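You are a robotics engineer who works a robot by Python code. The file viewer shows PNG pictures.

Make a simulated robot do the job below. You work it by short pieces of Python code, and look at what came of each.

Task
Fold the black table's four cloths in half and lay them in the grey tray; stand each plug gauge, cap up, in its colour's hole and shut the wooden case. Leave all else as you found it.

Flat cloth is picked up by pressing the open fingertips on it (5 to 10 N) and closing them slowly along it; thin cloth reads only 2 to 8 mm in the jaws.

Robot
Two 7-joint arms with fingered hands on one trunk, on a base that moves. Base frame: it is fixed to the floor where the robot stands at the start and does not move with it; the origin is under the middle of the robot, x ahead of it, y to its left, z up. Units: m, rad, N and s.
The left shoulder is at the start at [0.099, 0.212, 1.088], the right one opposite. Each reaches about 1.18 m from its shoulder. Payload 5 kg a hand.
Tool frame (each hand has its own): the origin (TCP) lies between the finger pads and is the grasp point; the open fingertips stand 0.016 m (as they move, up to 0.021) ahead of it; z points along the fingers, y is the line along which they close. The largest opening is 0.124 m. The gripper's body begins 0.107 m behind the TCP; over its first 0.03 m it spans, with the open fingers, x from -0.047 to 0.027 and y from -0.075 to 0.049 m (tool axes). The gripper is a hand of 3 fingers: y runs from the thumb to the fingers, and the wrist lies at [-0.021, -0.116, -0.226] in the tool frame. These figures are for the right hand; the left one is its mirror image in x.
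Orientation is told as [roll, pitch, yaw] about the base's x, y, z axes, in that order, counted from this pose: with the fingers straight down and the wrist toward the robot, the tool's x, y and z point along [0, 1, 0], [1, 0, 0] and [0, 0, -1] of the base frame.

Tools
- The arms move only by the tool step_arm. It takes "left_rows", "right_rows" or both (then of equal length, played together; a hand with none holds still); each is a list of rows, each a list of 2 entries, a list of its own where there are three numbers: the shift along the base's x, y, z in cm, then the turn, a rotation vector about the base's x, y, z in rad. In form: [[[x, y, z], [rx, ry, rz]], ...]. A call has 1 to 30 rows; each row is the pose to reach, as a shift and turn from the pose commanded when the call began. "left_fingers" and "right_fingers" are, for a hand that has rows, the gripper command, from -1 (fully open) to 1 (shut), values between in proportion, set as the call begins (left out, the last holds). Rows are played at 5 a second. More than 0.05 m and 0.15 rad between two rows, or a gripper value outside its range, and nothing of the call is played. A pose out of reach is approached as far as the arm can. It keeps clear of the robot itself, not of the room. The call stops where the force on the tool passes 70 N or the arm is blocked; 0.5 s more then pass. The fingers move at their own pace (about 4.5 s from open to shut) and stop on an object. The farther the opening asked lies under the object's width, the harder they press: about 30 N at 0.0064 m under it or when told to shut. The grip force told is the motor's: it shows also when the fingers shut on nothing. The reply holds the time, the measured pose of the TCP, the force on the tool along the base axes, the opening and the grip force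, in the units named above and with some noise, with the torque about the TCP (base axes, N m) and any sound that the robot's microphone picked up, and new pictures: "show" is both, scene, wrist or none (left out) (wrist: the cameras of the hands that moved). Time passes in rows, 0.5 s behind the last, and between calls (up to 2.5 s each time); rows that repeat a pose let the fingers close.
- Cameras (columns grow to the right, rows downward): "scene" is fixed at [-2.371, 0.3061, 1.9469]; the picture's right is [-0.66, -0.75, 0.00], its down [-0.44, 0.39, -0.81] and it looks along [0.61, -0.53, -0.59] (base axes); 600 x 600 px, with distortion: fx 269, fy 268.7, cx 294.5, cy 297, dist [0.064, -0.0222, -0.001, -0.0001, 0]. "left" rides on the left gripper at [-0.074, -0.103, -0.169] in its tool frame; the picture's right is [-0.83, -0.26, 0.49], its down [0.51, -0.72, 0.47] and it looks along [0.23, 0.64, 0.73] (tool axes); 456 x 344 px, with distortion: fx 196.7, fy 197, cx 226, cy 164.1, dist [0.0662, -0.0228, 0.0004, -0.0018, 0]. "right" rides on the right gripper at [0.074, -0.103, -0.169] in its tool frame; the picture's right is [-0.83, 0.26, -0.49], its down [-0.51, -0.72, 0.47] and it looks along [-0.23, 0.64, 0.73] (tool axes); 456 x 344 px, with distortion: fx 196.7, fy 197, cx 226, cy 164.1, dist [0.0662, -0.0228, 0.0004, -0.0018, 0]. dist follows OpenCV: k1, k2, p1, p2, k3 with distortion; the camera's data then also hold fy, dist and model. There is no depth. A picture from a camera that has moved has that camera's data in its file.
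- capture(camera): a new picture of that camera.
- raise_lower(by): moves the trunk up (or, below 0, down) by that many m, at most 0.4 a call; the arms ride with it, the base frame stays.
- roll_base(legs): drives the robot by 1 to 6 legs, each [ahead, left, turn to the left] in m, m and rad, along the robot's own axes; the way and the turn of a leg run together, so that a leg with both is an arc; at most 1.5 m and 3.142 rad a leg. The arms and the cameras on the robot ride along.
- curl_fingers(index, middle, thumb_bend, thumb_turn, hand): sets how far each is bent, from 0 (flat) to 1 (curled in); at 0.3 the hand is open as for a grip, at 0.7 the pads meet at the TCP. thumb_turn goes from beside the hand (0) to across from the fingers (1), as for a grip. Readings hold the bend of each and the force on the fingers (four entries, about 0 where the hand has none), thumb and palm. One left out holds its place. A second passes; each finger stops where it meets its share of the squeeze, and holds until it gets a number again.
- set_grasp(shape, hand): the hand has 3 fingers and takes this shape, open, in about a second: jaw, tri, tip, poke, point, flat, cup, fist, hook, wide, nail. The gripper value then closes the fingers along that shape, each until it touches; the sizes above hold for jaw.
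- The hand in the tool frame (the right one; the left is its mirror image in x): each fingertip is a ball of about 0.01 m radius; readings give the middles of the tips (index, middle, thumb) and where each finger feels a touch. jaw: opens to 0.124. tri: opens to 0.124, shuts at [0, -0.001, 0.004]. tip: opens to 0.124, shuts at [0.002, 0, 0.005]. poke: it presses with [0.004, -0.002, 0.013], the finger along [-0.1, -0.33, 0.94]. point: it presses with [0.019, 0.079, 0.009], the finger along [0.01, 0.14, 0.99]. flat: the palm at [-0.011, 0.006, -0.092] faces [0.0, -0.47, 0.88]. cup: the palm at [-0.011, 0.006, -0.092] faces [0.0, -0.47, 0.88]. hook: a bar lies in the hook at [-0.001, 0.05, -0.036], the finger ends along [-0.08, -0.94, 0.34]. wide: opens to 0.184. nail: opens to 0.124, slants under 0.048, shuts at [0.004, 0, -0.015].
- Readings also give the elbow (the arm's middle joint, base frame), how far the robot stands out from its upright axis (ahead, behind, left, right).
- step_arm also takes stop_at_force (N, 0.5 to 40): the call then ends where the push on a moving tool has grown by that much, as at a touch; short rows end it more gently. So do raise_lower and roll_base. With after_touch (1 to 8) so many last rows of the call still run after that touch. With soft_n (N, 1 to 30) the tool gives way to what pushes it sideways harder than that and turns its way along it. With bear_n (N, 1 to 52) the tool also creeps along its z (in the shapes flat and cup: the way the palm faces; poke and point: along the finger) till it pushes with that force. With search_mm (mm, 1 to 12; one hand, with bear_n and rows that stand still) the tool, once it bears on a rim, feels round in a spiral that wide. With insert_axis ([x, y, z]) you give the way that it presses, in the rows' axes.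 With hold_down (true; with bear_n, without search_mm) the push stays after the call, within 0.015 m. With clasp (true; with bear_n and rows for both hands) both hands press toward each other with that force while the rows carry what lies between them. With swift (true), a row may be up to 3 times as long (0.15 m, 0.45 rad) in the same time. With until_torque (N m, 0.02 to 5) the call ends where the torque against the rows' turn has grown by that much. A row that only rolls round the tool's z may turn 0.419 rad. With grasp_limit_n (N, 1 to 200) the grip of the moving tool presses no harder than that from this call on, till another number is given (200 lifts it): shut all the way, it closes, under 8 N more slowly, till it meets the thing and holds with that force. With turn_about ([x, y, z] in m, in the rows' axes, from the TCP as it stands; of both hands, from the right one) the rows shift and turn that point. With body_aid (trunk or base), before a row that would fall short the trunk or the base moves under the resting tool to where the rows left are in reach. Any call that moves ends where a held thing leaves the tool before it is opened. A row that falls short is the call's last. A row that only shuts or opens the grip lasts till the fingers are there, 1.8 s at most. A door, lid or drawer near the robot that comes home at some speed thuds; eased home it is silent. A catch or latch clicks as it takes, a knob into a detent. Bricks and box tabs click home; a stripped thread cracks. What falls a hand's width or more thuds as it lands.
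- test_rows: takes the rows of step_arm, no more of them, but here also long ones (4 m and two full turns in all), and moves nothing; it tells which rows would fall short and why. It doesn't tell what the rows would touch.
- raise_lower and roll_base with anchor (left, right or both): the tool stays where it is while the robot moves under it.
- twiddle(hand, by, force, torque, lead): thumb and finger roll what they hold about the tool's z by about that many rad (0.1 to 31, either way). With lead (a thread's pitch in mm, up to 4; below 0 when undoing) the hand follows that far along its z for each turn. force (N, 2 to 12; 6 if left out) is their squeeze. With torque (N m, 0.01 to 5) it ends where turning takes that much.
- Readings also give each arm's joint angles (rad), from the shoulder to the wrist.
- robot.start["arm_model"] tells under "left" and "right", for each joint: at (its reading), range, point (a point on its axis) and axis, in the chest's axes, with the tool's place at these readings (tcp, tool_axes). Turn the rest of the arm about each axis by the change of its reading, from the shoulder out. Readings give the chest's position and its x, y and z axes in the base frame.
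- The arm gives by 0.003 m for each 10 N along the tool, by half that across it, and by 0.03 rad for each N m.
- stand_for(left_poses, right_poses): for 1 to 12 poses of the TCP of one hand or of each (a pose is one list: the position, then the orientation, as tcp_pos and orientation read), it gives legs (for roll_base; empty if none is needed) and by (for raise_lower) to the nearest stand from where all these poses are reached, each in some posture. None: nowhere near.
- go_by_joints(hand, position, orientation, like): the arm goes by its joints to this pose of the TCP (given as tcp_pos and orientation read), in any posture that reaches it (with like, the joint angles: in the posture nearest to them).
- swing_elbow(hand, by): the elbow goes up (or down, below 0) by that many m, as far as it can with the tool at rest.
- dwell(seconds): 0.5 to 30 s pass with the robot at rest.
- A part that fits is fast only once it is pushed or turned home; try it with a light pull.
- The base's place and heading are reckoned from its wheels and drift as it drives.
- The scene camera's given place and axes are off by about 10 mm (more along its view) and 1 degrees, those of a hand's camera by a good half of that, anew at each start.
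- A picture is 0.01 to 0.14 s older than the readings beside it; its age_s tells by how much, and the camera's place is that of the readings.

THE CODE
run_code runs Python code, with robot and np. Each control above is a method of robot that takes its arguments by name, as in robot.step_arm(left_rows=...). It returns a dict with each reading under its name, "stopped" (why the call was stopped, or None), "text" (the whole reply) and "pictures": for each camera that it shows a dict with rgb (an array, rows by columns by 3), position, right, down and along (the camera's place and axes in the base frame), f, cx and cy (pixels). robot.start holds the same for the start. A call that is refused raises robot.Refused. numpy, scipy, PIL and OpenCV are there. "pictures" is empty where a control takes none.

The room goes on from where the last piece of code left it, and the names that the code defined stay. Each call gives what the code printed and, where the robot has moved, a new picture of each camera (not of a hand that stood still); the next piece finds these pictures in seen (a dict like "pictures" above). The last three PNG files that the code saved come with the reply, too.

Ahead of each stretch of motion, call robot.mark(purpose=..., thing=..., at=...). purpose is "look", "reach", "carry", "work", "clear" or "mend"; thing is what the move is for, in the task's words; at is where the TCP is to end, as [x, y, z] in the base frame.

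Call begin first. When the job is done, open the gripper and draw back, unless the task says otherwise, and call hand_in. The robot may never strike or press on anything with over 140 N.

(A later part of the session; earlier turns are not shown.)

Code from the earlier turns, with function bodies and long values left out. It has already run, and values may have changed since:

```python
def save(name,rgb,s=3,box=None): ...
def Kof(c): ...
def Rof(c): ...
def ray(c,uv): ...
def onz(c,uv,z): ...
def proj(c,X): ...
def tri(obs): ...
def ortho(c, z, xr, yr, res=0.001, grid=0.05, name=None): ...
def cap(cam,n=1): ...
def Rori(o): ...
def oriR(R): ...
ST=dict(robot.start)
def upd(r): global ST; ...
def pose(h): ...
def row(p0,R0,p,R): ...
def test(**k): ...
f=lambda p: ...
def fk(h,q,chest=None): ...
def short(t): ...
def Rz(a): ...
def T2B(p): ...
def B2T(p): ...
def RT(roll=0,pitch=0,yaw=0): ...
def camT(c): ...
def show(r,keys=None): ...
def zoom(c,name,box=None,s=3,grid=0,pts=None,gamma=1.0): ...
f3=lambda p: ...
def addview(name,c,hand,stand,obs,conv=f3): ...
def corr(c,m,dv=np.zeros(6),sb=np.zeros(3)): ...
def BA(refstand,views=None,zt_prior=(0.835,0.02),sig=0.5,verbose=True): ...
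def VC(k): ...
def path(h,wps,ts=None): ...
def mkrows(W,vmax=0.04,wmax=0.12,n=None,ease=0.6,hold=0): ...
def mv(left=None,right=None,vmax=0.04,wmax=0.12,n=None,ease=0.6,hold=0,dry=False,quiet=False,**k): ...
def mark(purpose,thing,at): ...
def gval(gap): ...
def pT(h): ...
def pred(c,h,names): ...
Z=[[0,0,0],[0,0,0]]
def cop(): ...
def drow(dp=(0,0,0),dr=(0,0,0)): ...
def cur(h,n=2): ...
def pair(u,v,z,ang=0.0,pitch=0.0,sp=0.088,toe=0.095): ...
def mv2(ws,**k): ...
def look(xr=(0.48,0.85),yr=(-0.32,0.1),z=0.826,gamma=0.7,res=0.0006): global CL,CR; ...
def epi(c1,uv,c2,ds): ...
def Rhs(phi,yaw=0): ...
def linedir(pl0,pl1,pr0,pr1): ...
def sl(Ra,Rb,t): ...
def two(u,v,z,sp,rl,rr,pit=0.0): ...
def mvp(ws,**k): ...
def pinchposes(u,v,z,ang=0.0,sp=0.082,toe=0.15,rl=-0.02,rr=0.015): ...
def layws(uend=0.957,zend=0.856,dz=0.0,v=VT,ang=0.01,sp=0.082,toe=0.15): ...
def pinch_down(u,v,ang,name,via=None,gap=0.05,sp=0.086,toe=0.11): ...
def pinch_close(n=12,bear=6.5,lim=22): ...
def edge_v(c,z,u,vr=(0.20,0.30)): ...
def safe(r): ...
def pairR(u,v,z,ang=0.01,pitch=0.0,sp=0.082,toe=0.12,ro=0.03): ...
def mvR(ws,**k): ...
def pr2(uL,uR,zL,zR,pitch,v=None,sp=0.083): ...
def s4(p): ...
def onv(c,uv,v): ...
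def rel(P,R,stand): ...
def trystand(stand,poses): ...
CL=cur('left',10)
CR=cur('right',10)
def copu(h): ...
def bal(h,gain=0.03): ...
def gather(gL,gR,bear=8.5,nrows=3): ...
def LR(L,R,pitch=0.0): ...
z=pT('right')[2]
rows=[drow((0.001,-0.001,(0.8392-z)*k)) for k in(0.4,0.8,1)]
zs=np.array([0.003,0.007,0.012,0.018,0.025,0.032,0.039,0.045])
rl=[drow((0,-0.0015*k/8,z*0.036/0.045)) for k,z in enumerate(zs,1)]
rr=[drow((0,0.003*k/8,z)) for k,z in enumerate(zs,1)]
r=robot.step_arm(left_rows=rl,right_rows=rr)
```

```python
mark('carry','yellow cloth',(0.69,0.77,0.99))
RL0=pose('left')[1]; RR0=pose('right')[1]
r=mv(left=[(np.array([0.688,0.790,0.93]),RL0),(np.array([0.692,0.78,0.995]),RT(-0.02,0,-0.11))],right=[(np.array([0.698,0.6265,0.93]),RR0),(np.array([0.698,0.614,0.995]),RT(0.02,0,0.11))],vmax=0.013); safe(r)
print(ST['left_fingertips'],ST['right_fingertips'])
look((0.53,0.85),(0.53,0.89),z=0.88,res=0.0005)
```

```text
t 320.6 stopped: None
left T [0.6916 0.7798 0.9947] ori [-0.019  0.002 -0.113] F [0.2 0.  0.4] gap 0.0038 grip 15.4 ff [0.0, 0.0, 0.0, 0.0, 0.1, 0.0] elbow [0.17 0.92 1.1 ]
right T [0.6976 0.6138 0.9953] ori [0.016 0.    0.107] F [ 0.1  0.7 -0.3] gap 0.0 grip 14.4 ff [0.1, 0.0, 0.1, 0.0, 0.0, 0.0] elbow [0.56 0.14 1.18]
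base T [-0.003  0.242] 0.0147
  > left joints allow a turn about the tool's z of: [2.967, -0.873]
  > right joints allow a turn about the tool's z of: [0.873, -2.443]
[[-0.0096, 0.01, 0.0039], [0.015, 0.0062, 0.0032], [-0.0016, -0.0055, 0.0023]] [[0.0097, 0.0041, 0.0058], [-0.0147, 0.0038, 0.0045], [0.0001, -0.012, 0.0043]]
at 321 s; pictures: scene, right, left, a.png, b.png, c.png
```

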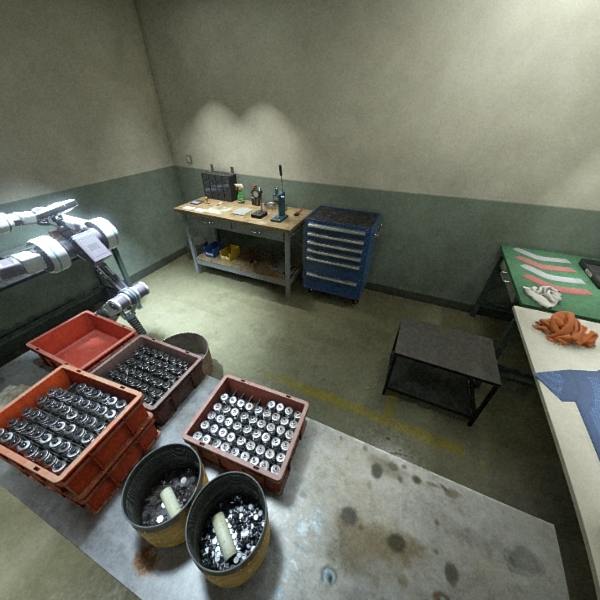

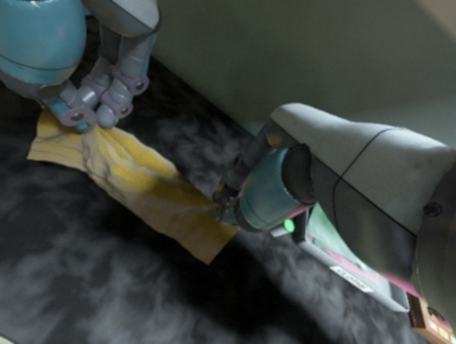

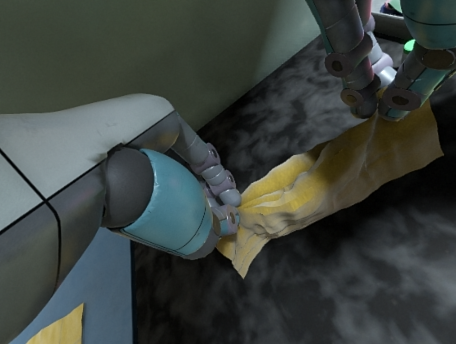

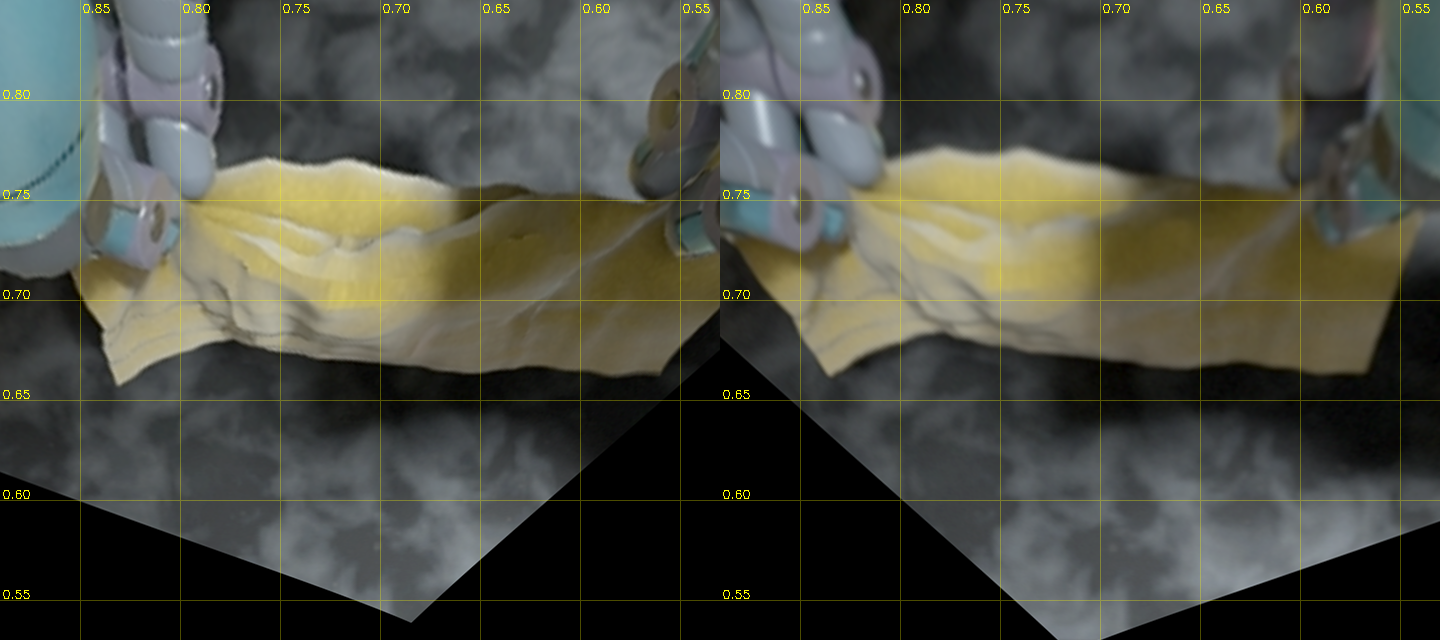

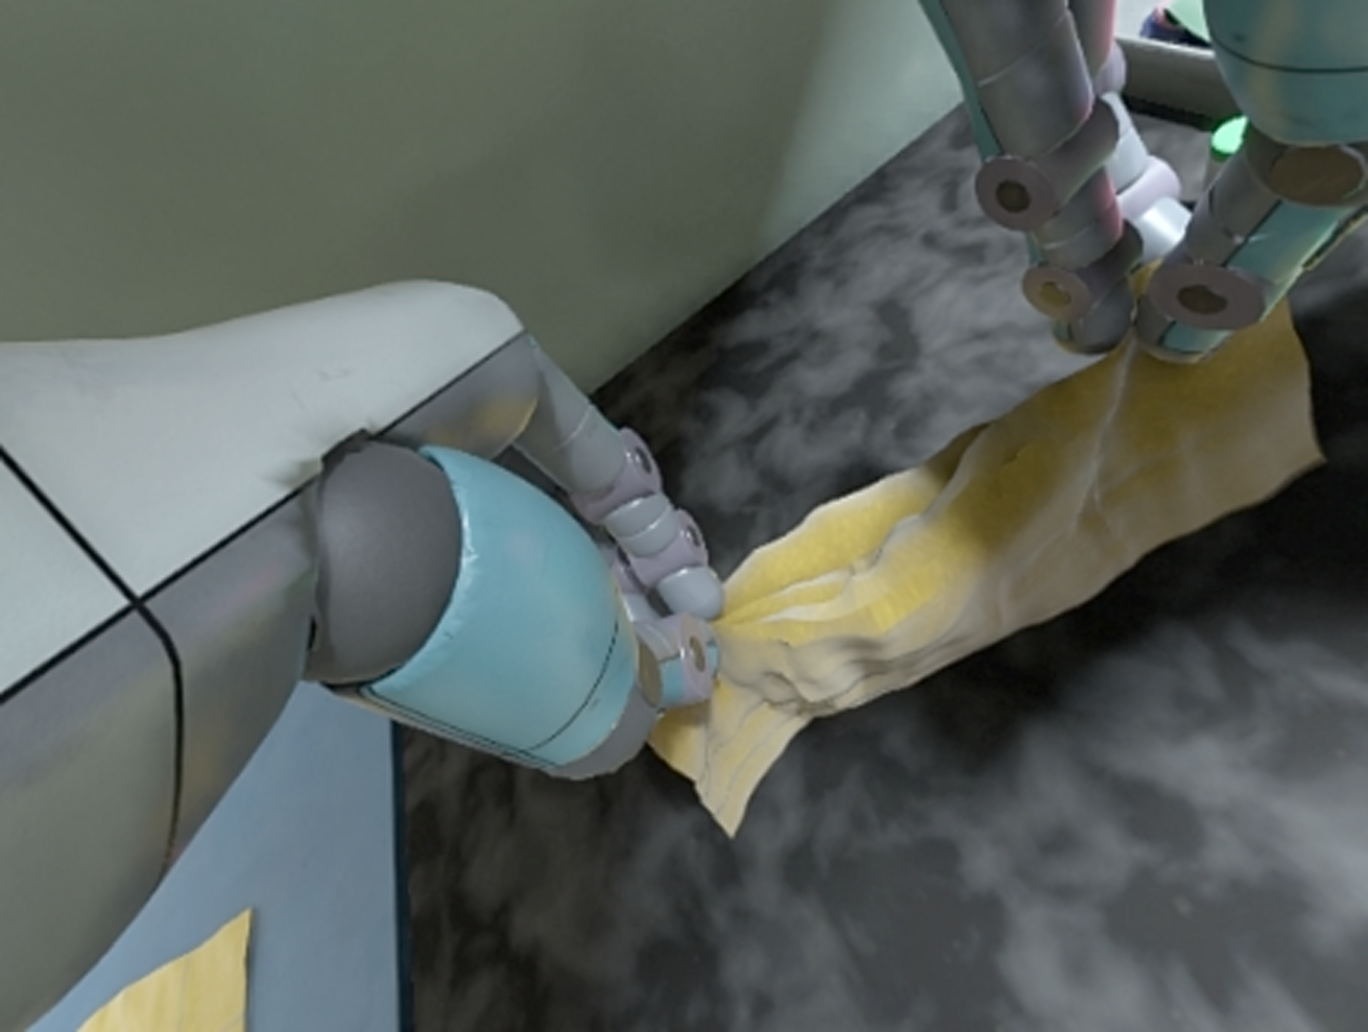

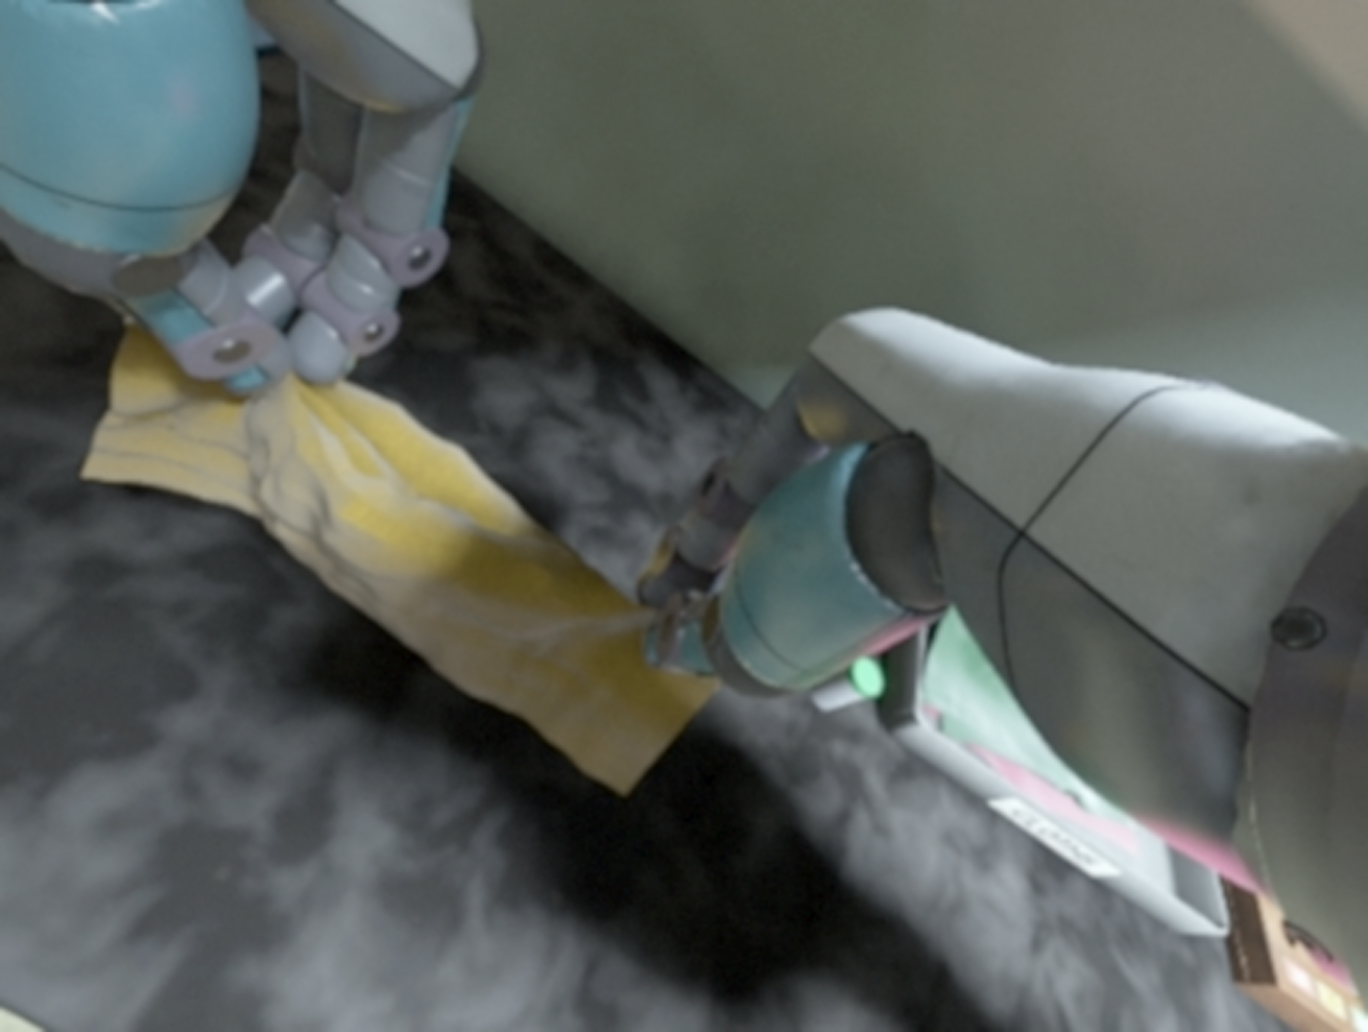

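```python
print(tri([(CL,f3((732,838))),(CR,f3((80,477)))]),tri([(CL,f3((1325,460))),(CR,f3((625,797)))]))
V=0.231
mark('carry','yellow cloth',(0.94,V+0.083,0.89))
r=mvR([(0.695,0.58,1.015,0.02,0,0.083,0.11,0.02),(0.70,0.34,1.02,0.0,0,0.083,0.11,0.02),(0.755,V,1.02,0.0,0,0.083,0.11,0.02)],vmax=0.03); safe(r)
look((0.6,1.05),(0.0,0.45),z=0.88)
```

```text
(array([0.65016956, 0.81698239, 0.91508459]), [0.0015631266641096262, 0.0015631266641097]) (array([0.65539474, 0.57709362, 0.90808895]), [7.830586791117474e-05, 7.830586791131301e-05])
t 325.9 stopped: None
left T [0.7552 0.3144 1.0203] ori [-0.023 -0.004 -0.101] F [0.3 0.1 0.1] gap 0.0038 grip 15.0 ff [0.0, 0.0, 0.0, 0.0, 0.0, 0.1] elbow [0.46 0.75 1.15]
right T [0.7551 0.1484 1.0196] ori [ 0.026 -0.     0.117] F [-0.2  0.7 -0.4] gap 0.0 grip 15.0 ff [0.0, 0.0, 0.0, 0.0, 0.0, 0.1] elbow [ 0.46 -0.28  1.16]
base T [-0.003  0.242] 0.0147
  > left joints allow a turn about the tool's z of: [3.665, -2.443]
  > right joints allow a turn about the tool's z of: [2.443, -3.665]
at 326 s; pictures: scene, right, left, a.png, b.png, c.png
```

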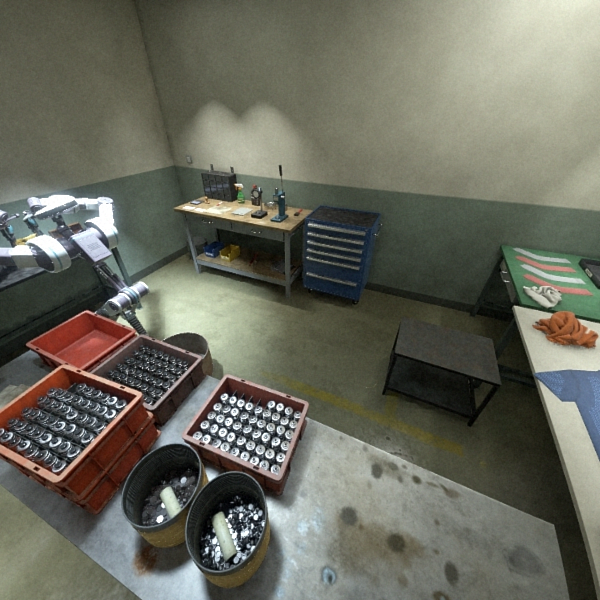

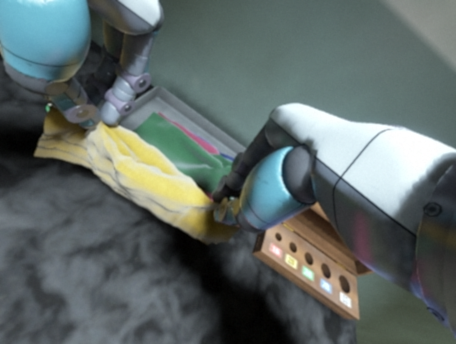

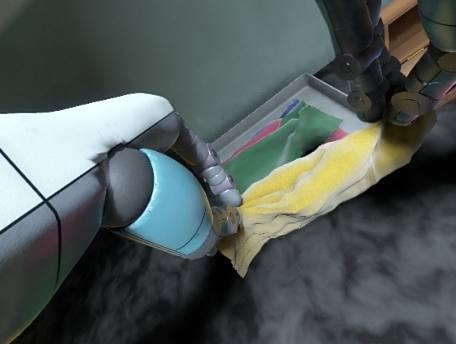

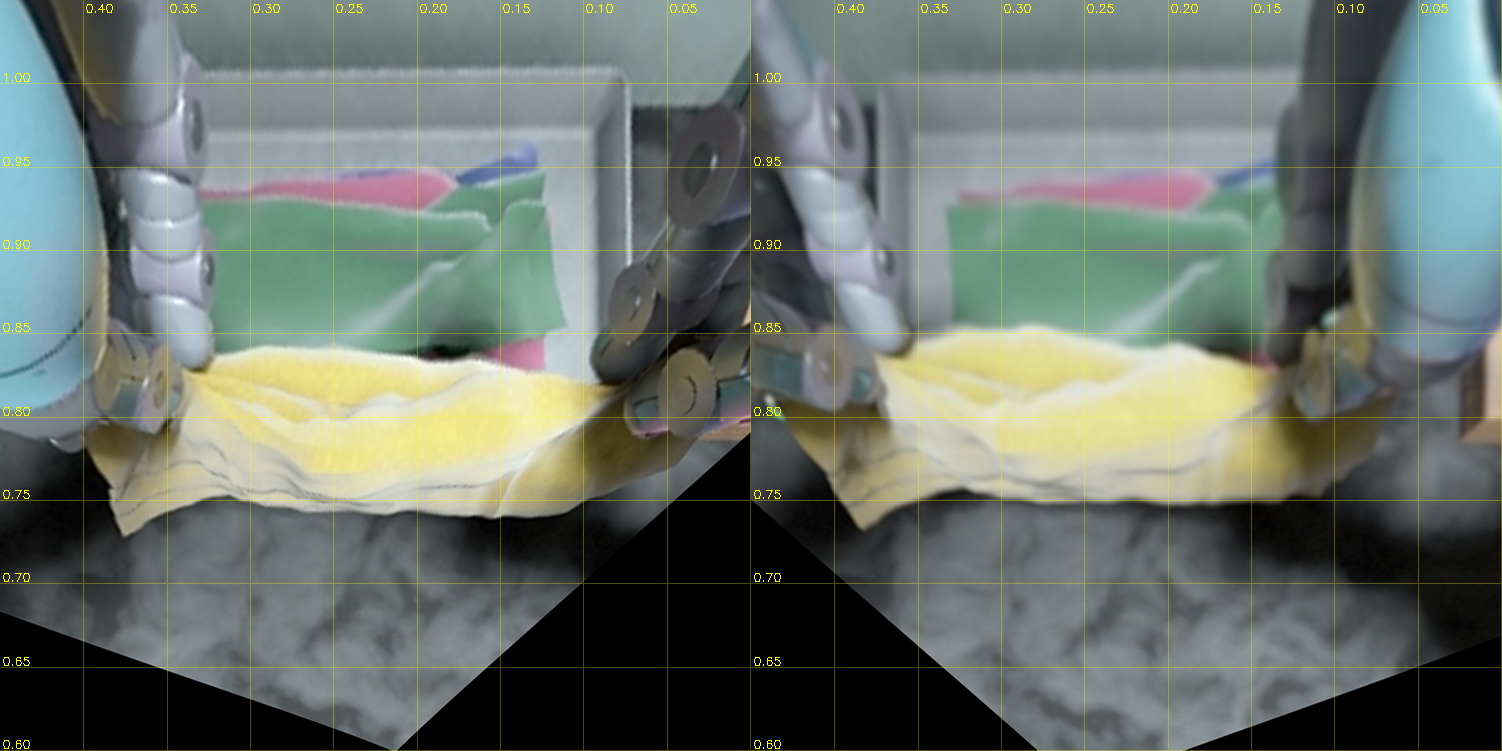

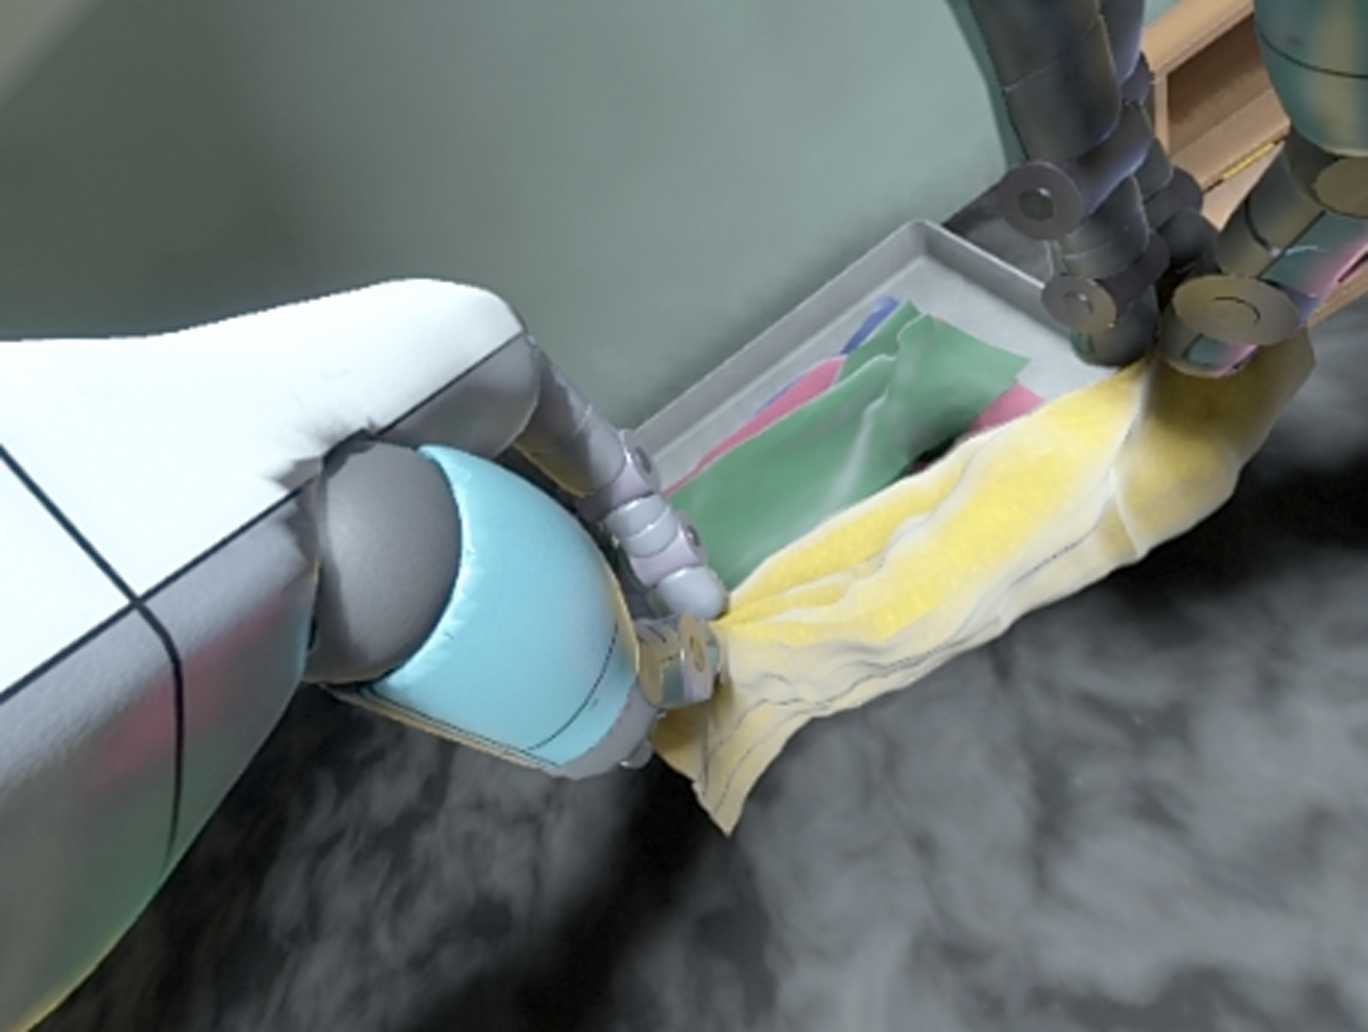

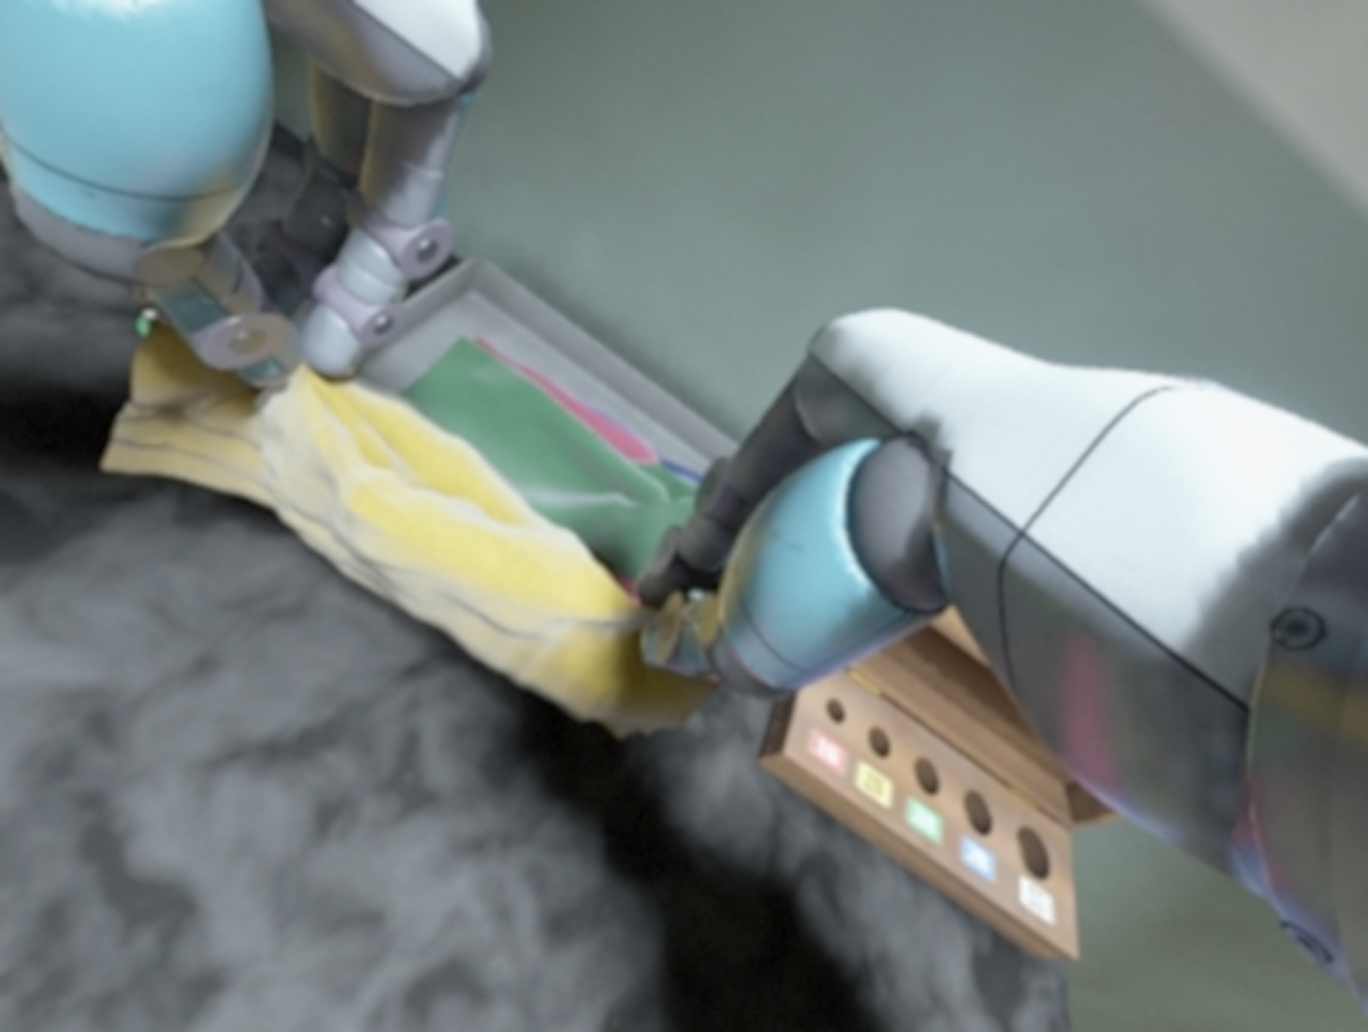

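```python
mark('work','yellow cloth',(0.935,V+0.083,0.89))
q=lambda u,z,p=0:(u,V,z,0.0,p,0.083,0.11,0.02)
r=mvR([q(0.785,0.955),q(0.845,0.927),q(0.90,0.906),q(0.935,0.892,-0.03)],vmax=0.022); safe(r)
look((0.75,1.05),(0.03,0.42),z=0.845,res=0.0005)
```

```text
t 330.1 stopped: None
left T [0.9356 0.3138 0.8916] ori [-0.012 -0.035 -0.113] F [0.5 0.3 0.2] gap 0.0038 grip 14.8 ff [0.1, 0.0, 0.0, 0.0, 0.0, 0.0] elbow [0.52 0.68 1.09]
right T [0.9348 0.1478 0.8915] ori [ 0.019 -0.035  0.112] F [-0.   0.7 -0.2] gap 0.0 grip 14.9 ff [0.0, 0.0, 0.0, 0.0, 0.0, 0.0] elbow [ 0.51 -0.21  1.09]
base T [-0.003  0.242] 0.0147
  > left joints allow a turn about the tool's z of: [2.094, -2.269]
  > right joints allow a turn about the tool's z of: [2.269, -2.094]
at 330 s; pictures: scene, right, left, a.png, b.png, c.png
```

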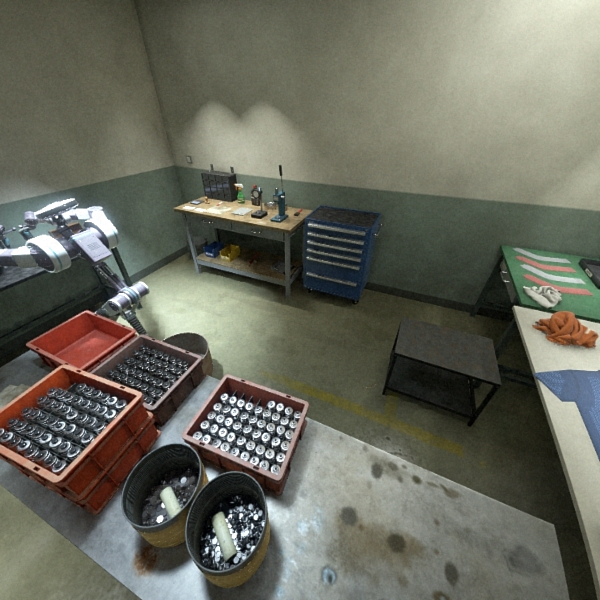

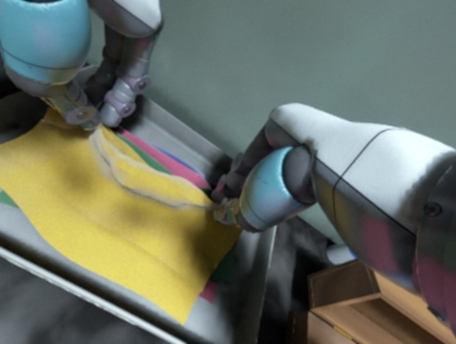

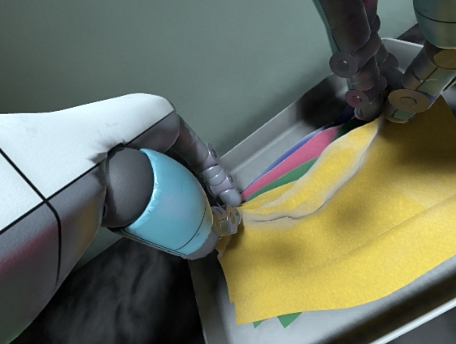

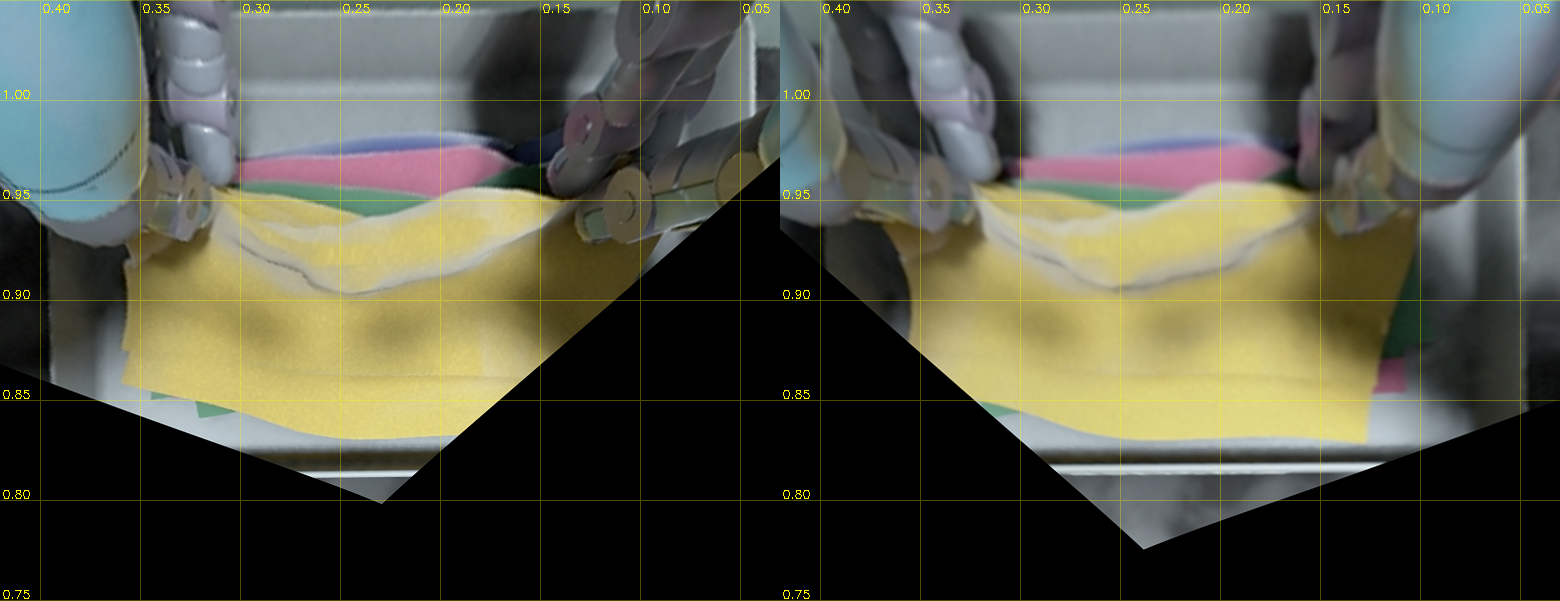

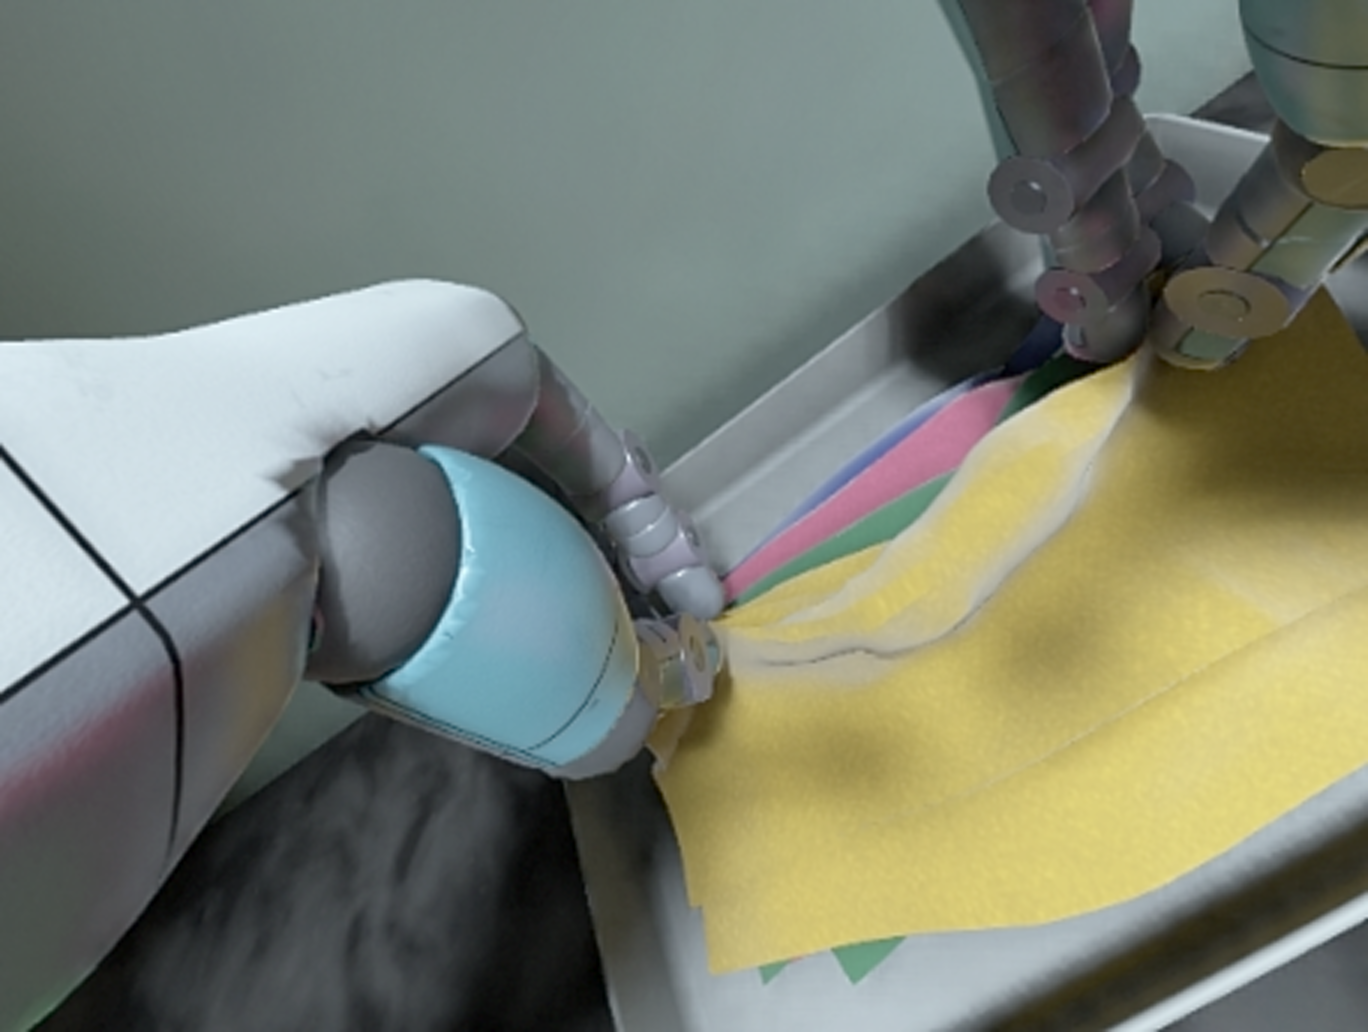

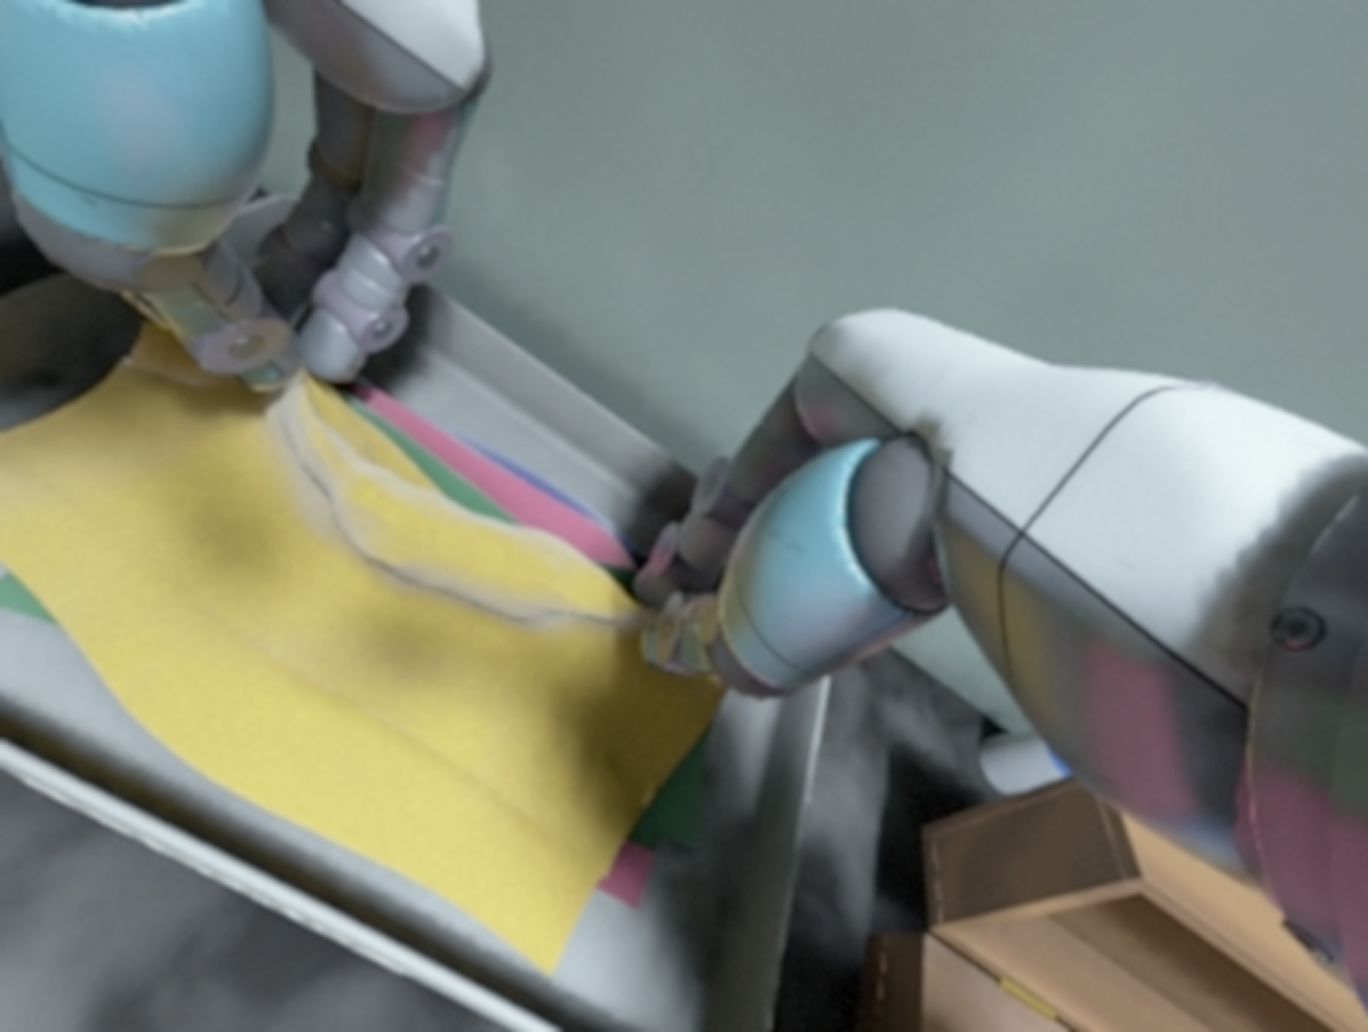

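```python
def LRy(L,R,pitch=0.0):
    a,b=pairR(0,0,0,0,pitch,0.083,0.11,0.02); return (np.array(L,float),a[1]),(np.array(R,float),b[1])
mark('work','yellow cloth',(0.92,0.313,0.885))
W=[LRy((0.912,0.313,0.922),(0.905,0.148,0.928)),LRy((0.880,0.313,0.938),(0.860,0.149,0.948))]
r=mv(left=[w[0] for w in W],right=[w[1] for w in W],vmax=0.018); safe(r)
look((0.75,1.05),(0.03,0.42),z=0.845,res=0.0005)
```

```text
t 331.9 stopped: None
left T [0.8791 0.3137 0.9385] ori [-0.021 -0.005 -0.111] F [0.7 0.1 0.3] gap 0.0038 grip 15.0 ff [0.0, 0.1, 0.0, 0.0, 0.1, 0.0] elbow [0.5  0.7  1.11]
right T [0.8591 0.1489 0.9487] ori [ 0.017 -0.007  0.107] F [-0.3  0.8 -0.3] gap 0.0 grip 15.2 ff [0.1, 0.1, 0.0, 0.0, 0.0, 0.0] elbow [ 0.49 -0.25  1.12]
base T [-0.003  0.242] 0.0147
  > left joints allow a turn about the tool's z of: [2.443, -2.618]
  > right joints allow a turn about the tool's z of: [2.618, -3.316]
at 332 s; pictures: scene, right, left, a.png, b.png, c.png
```

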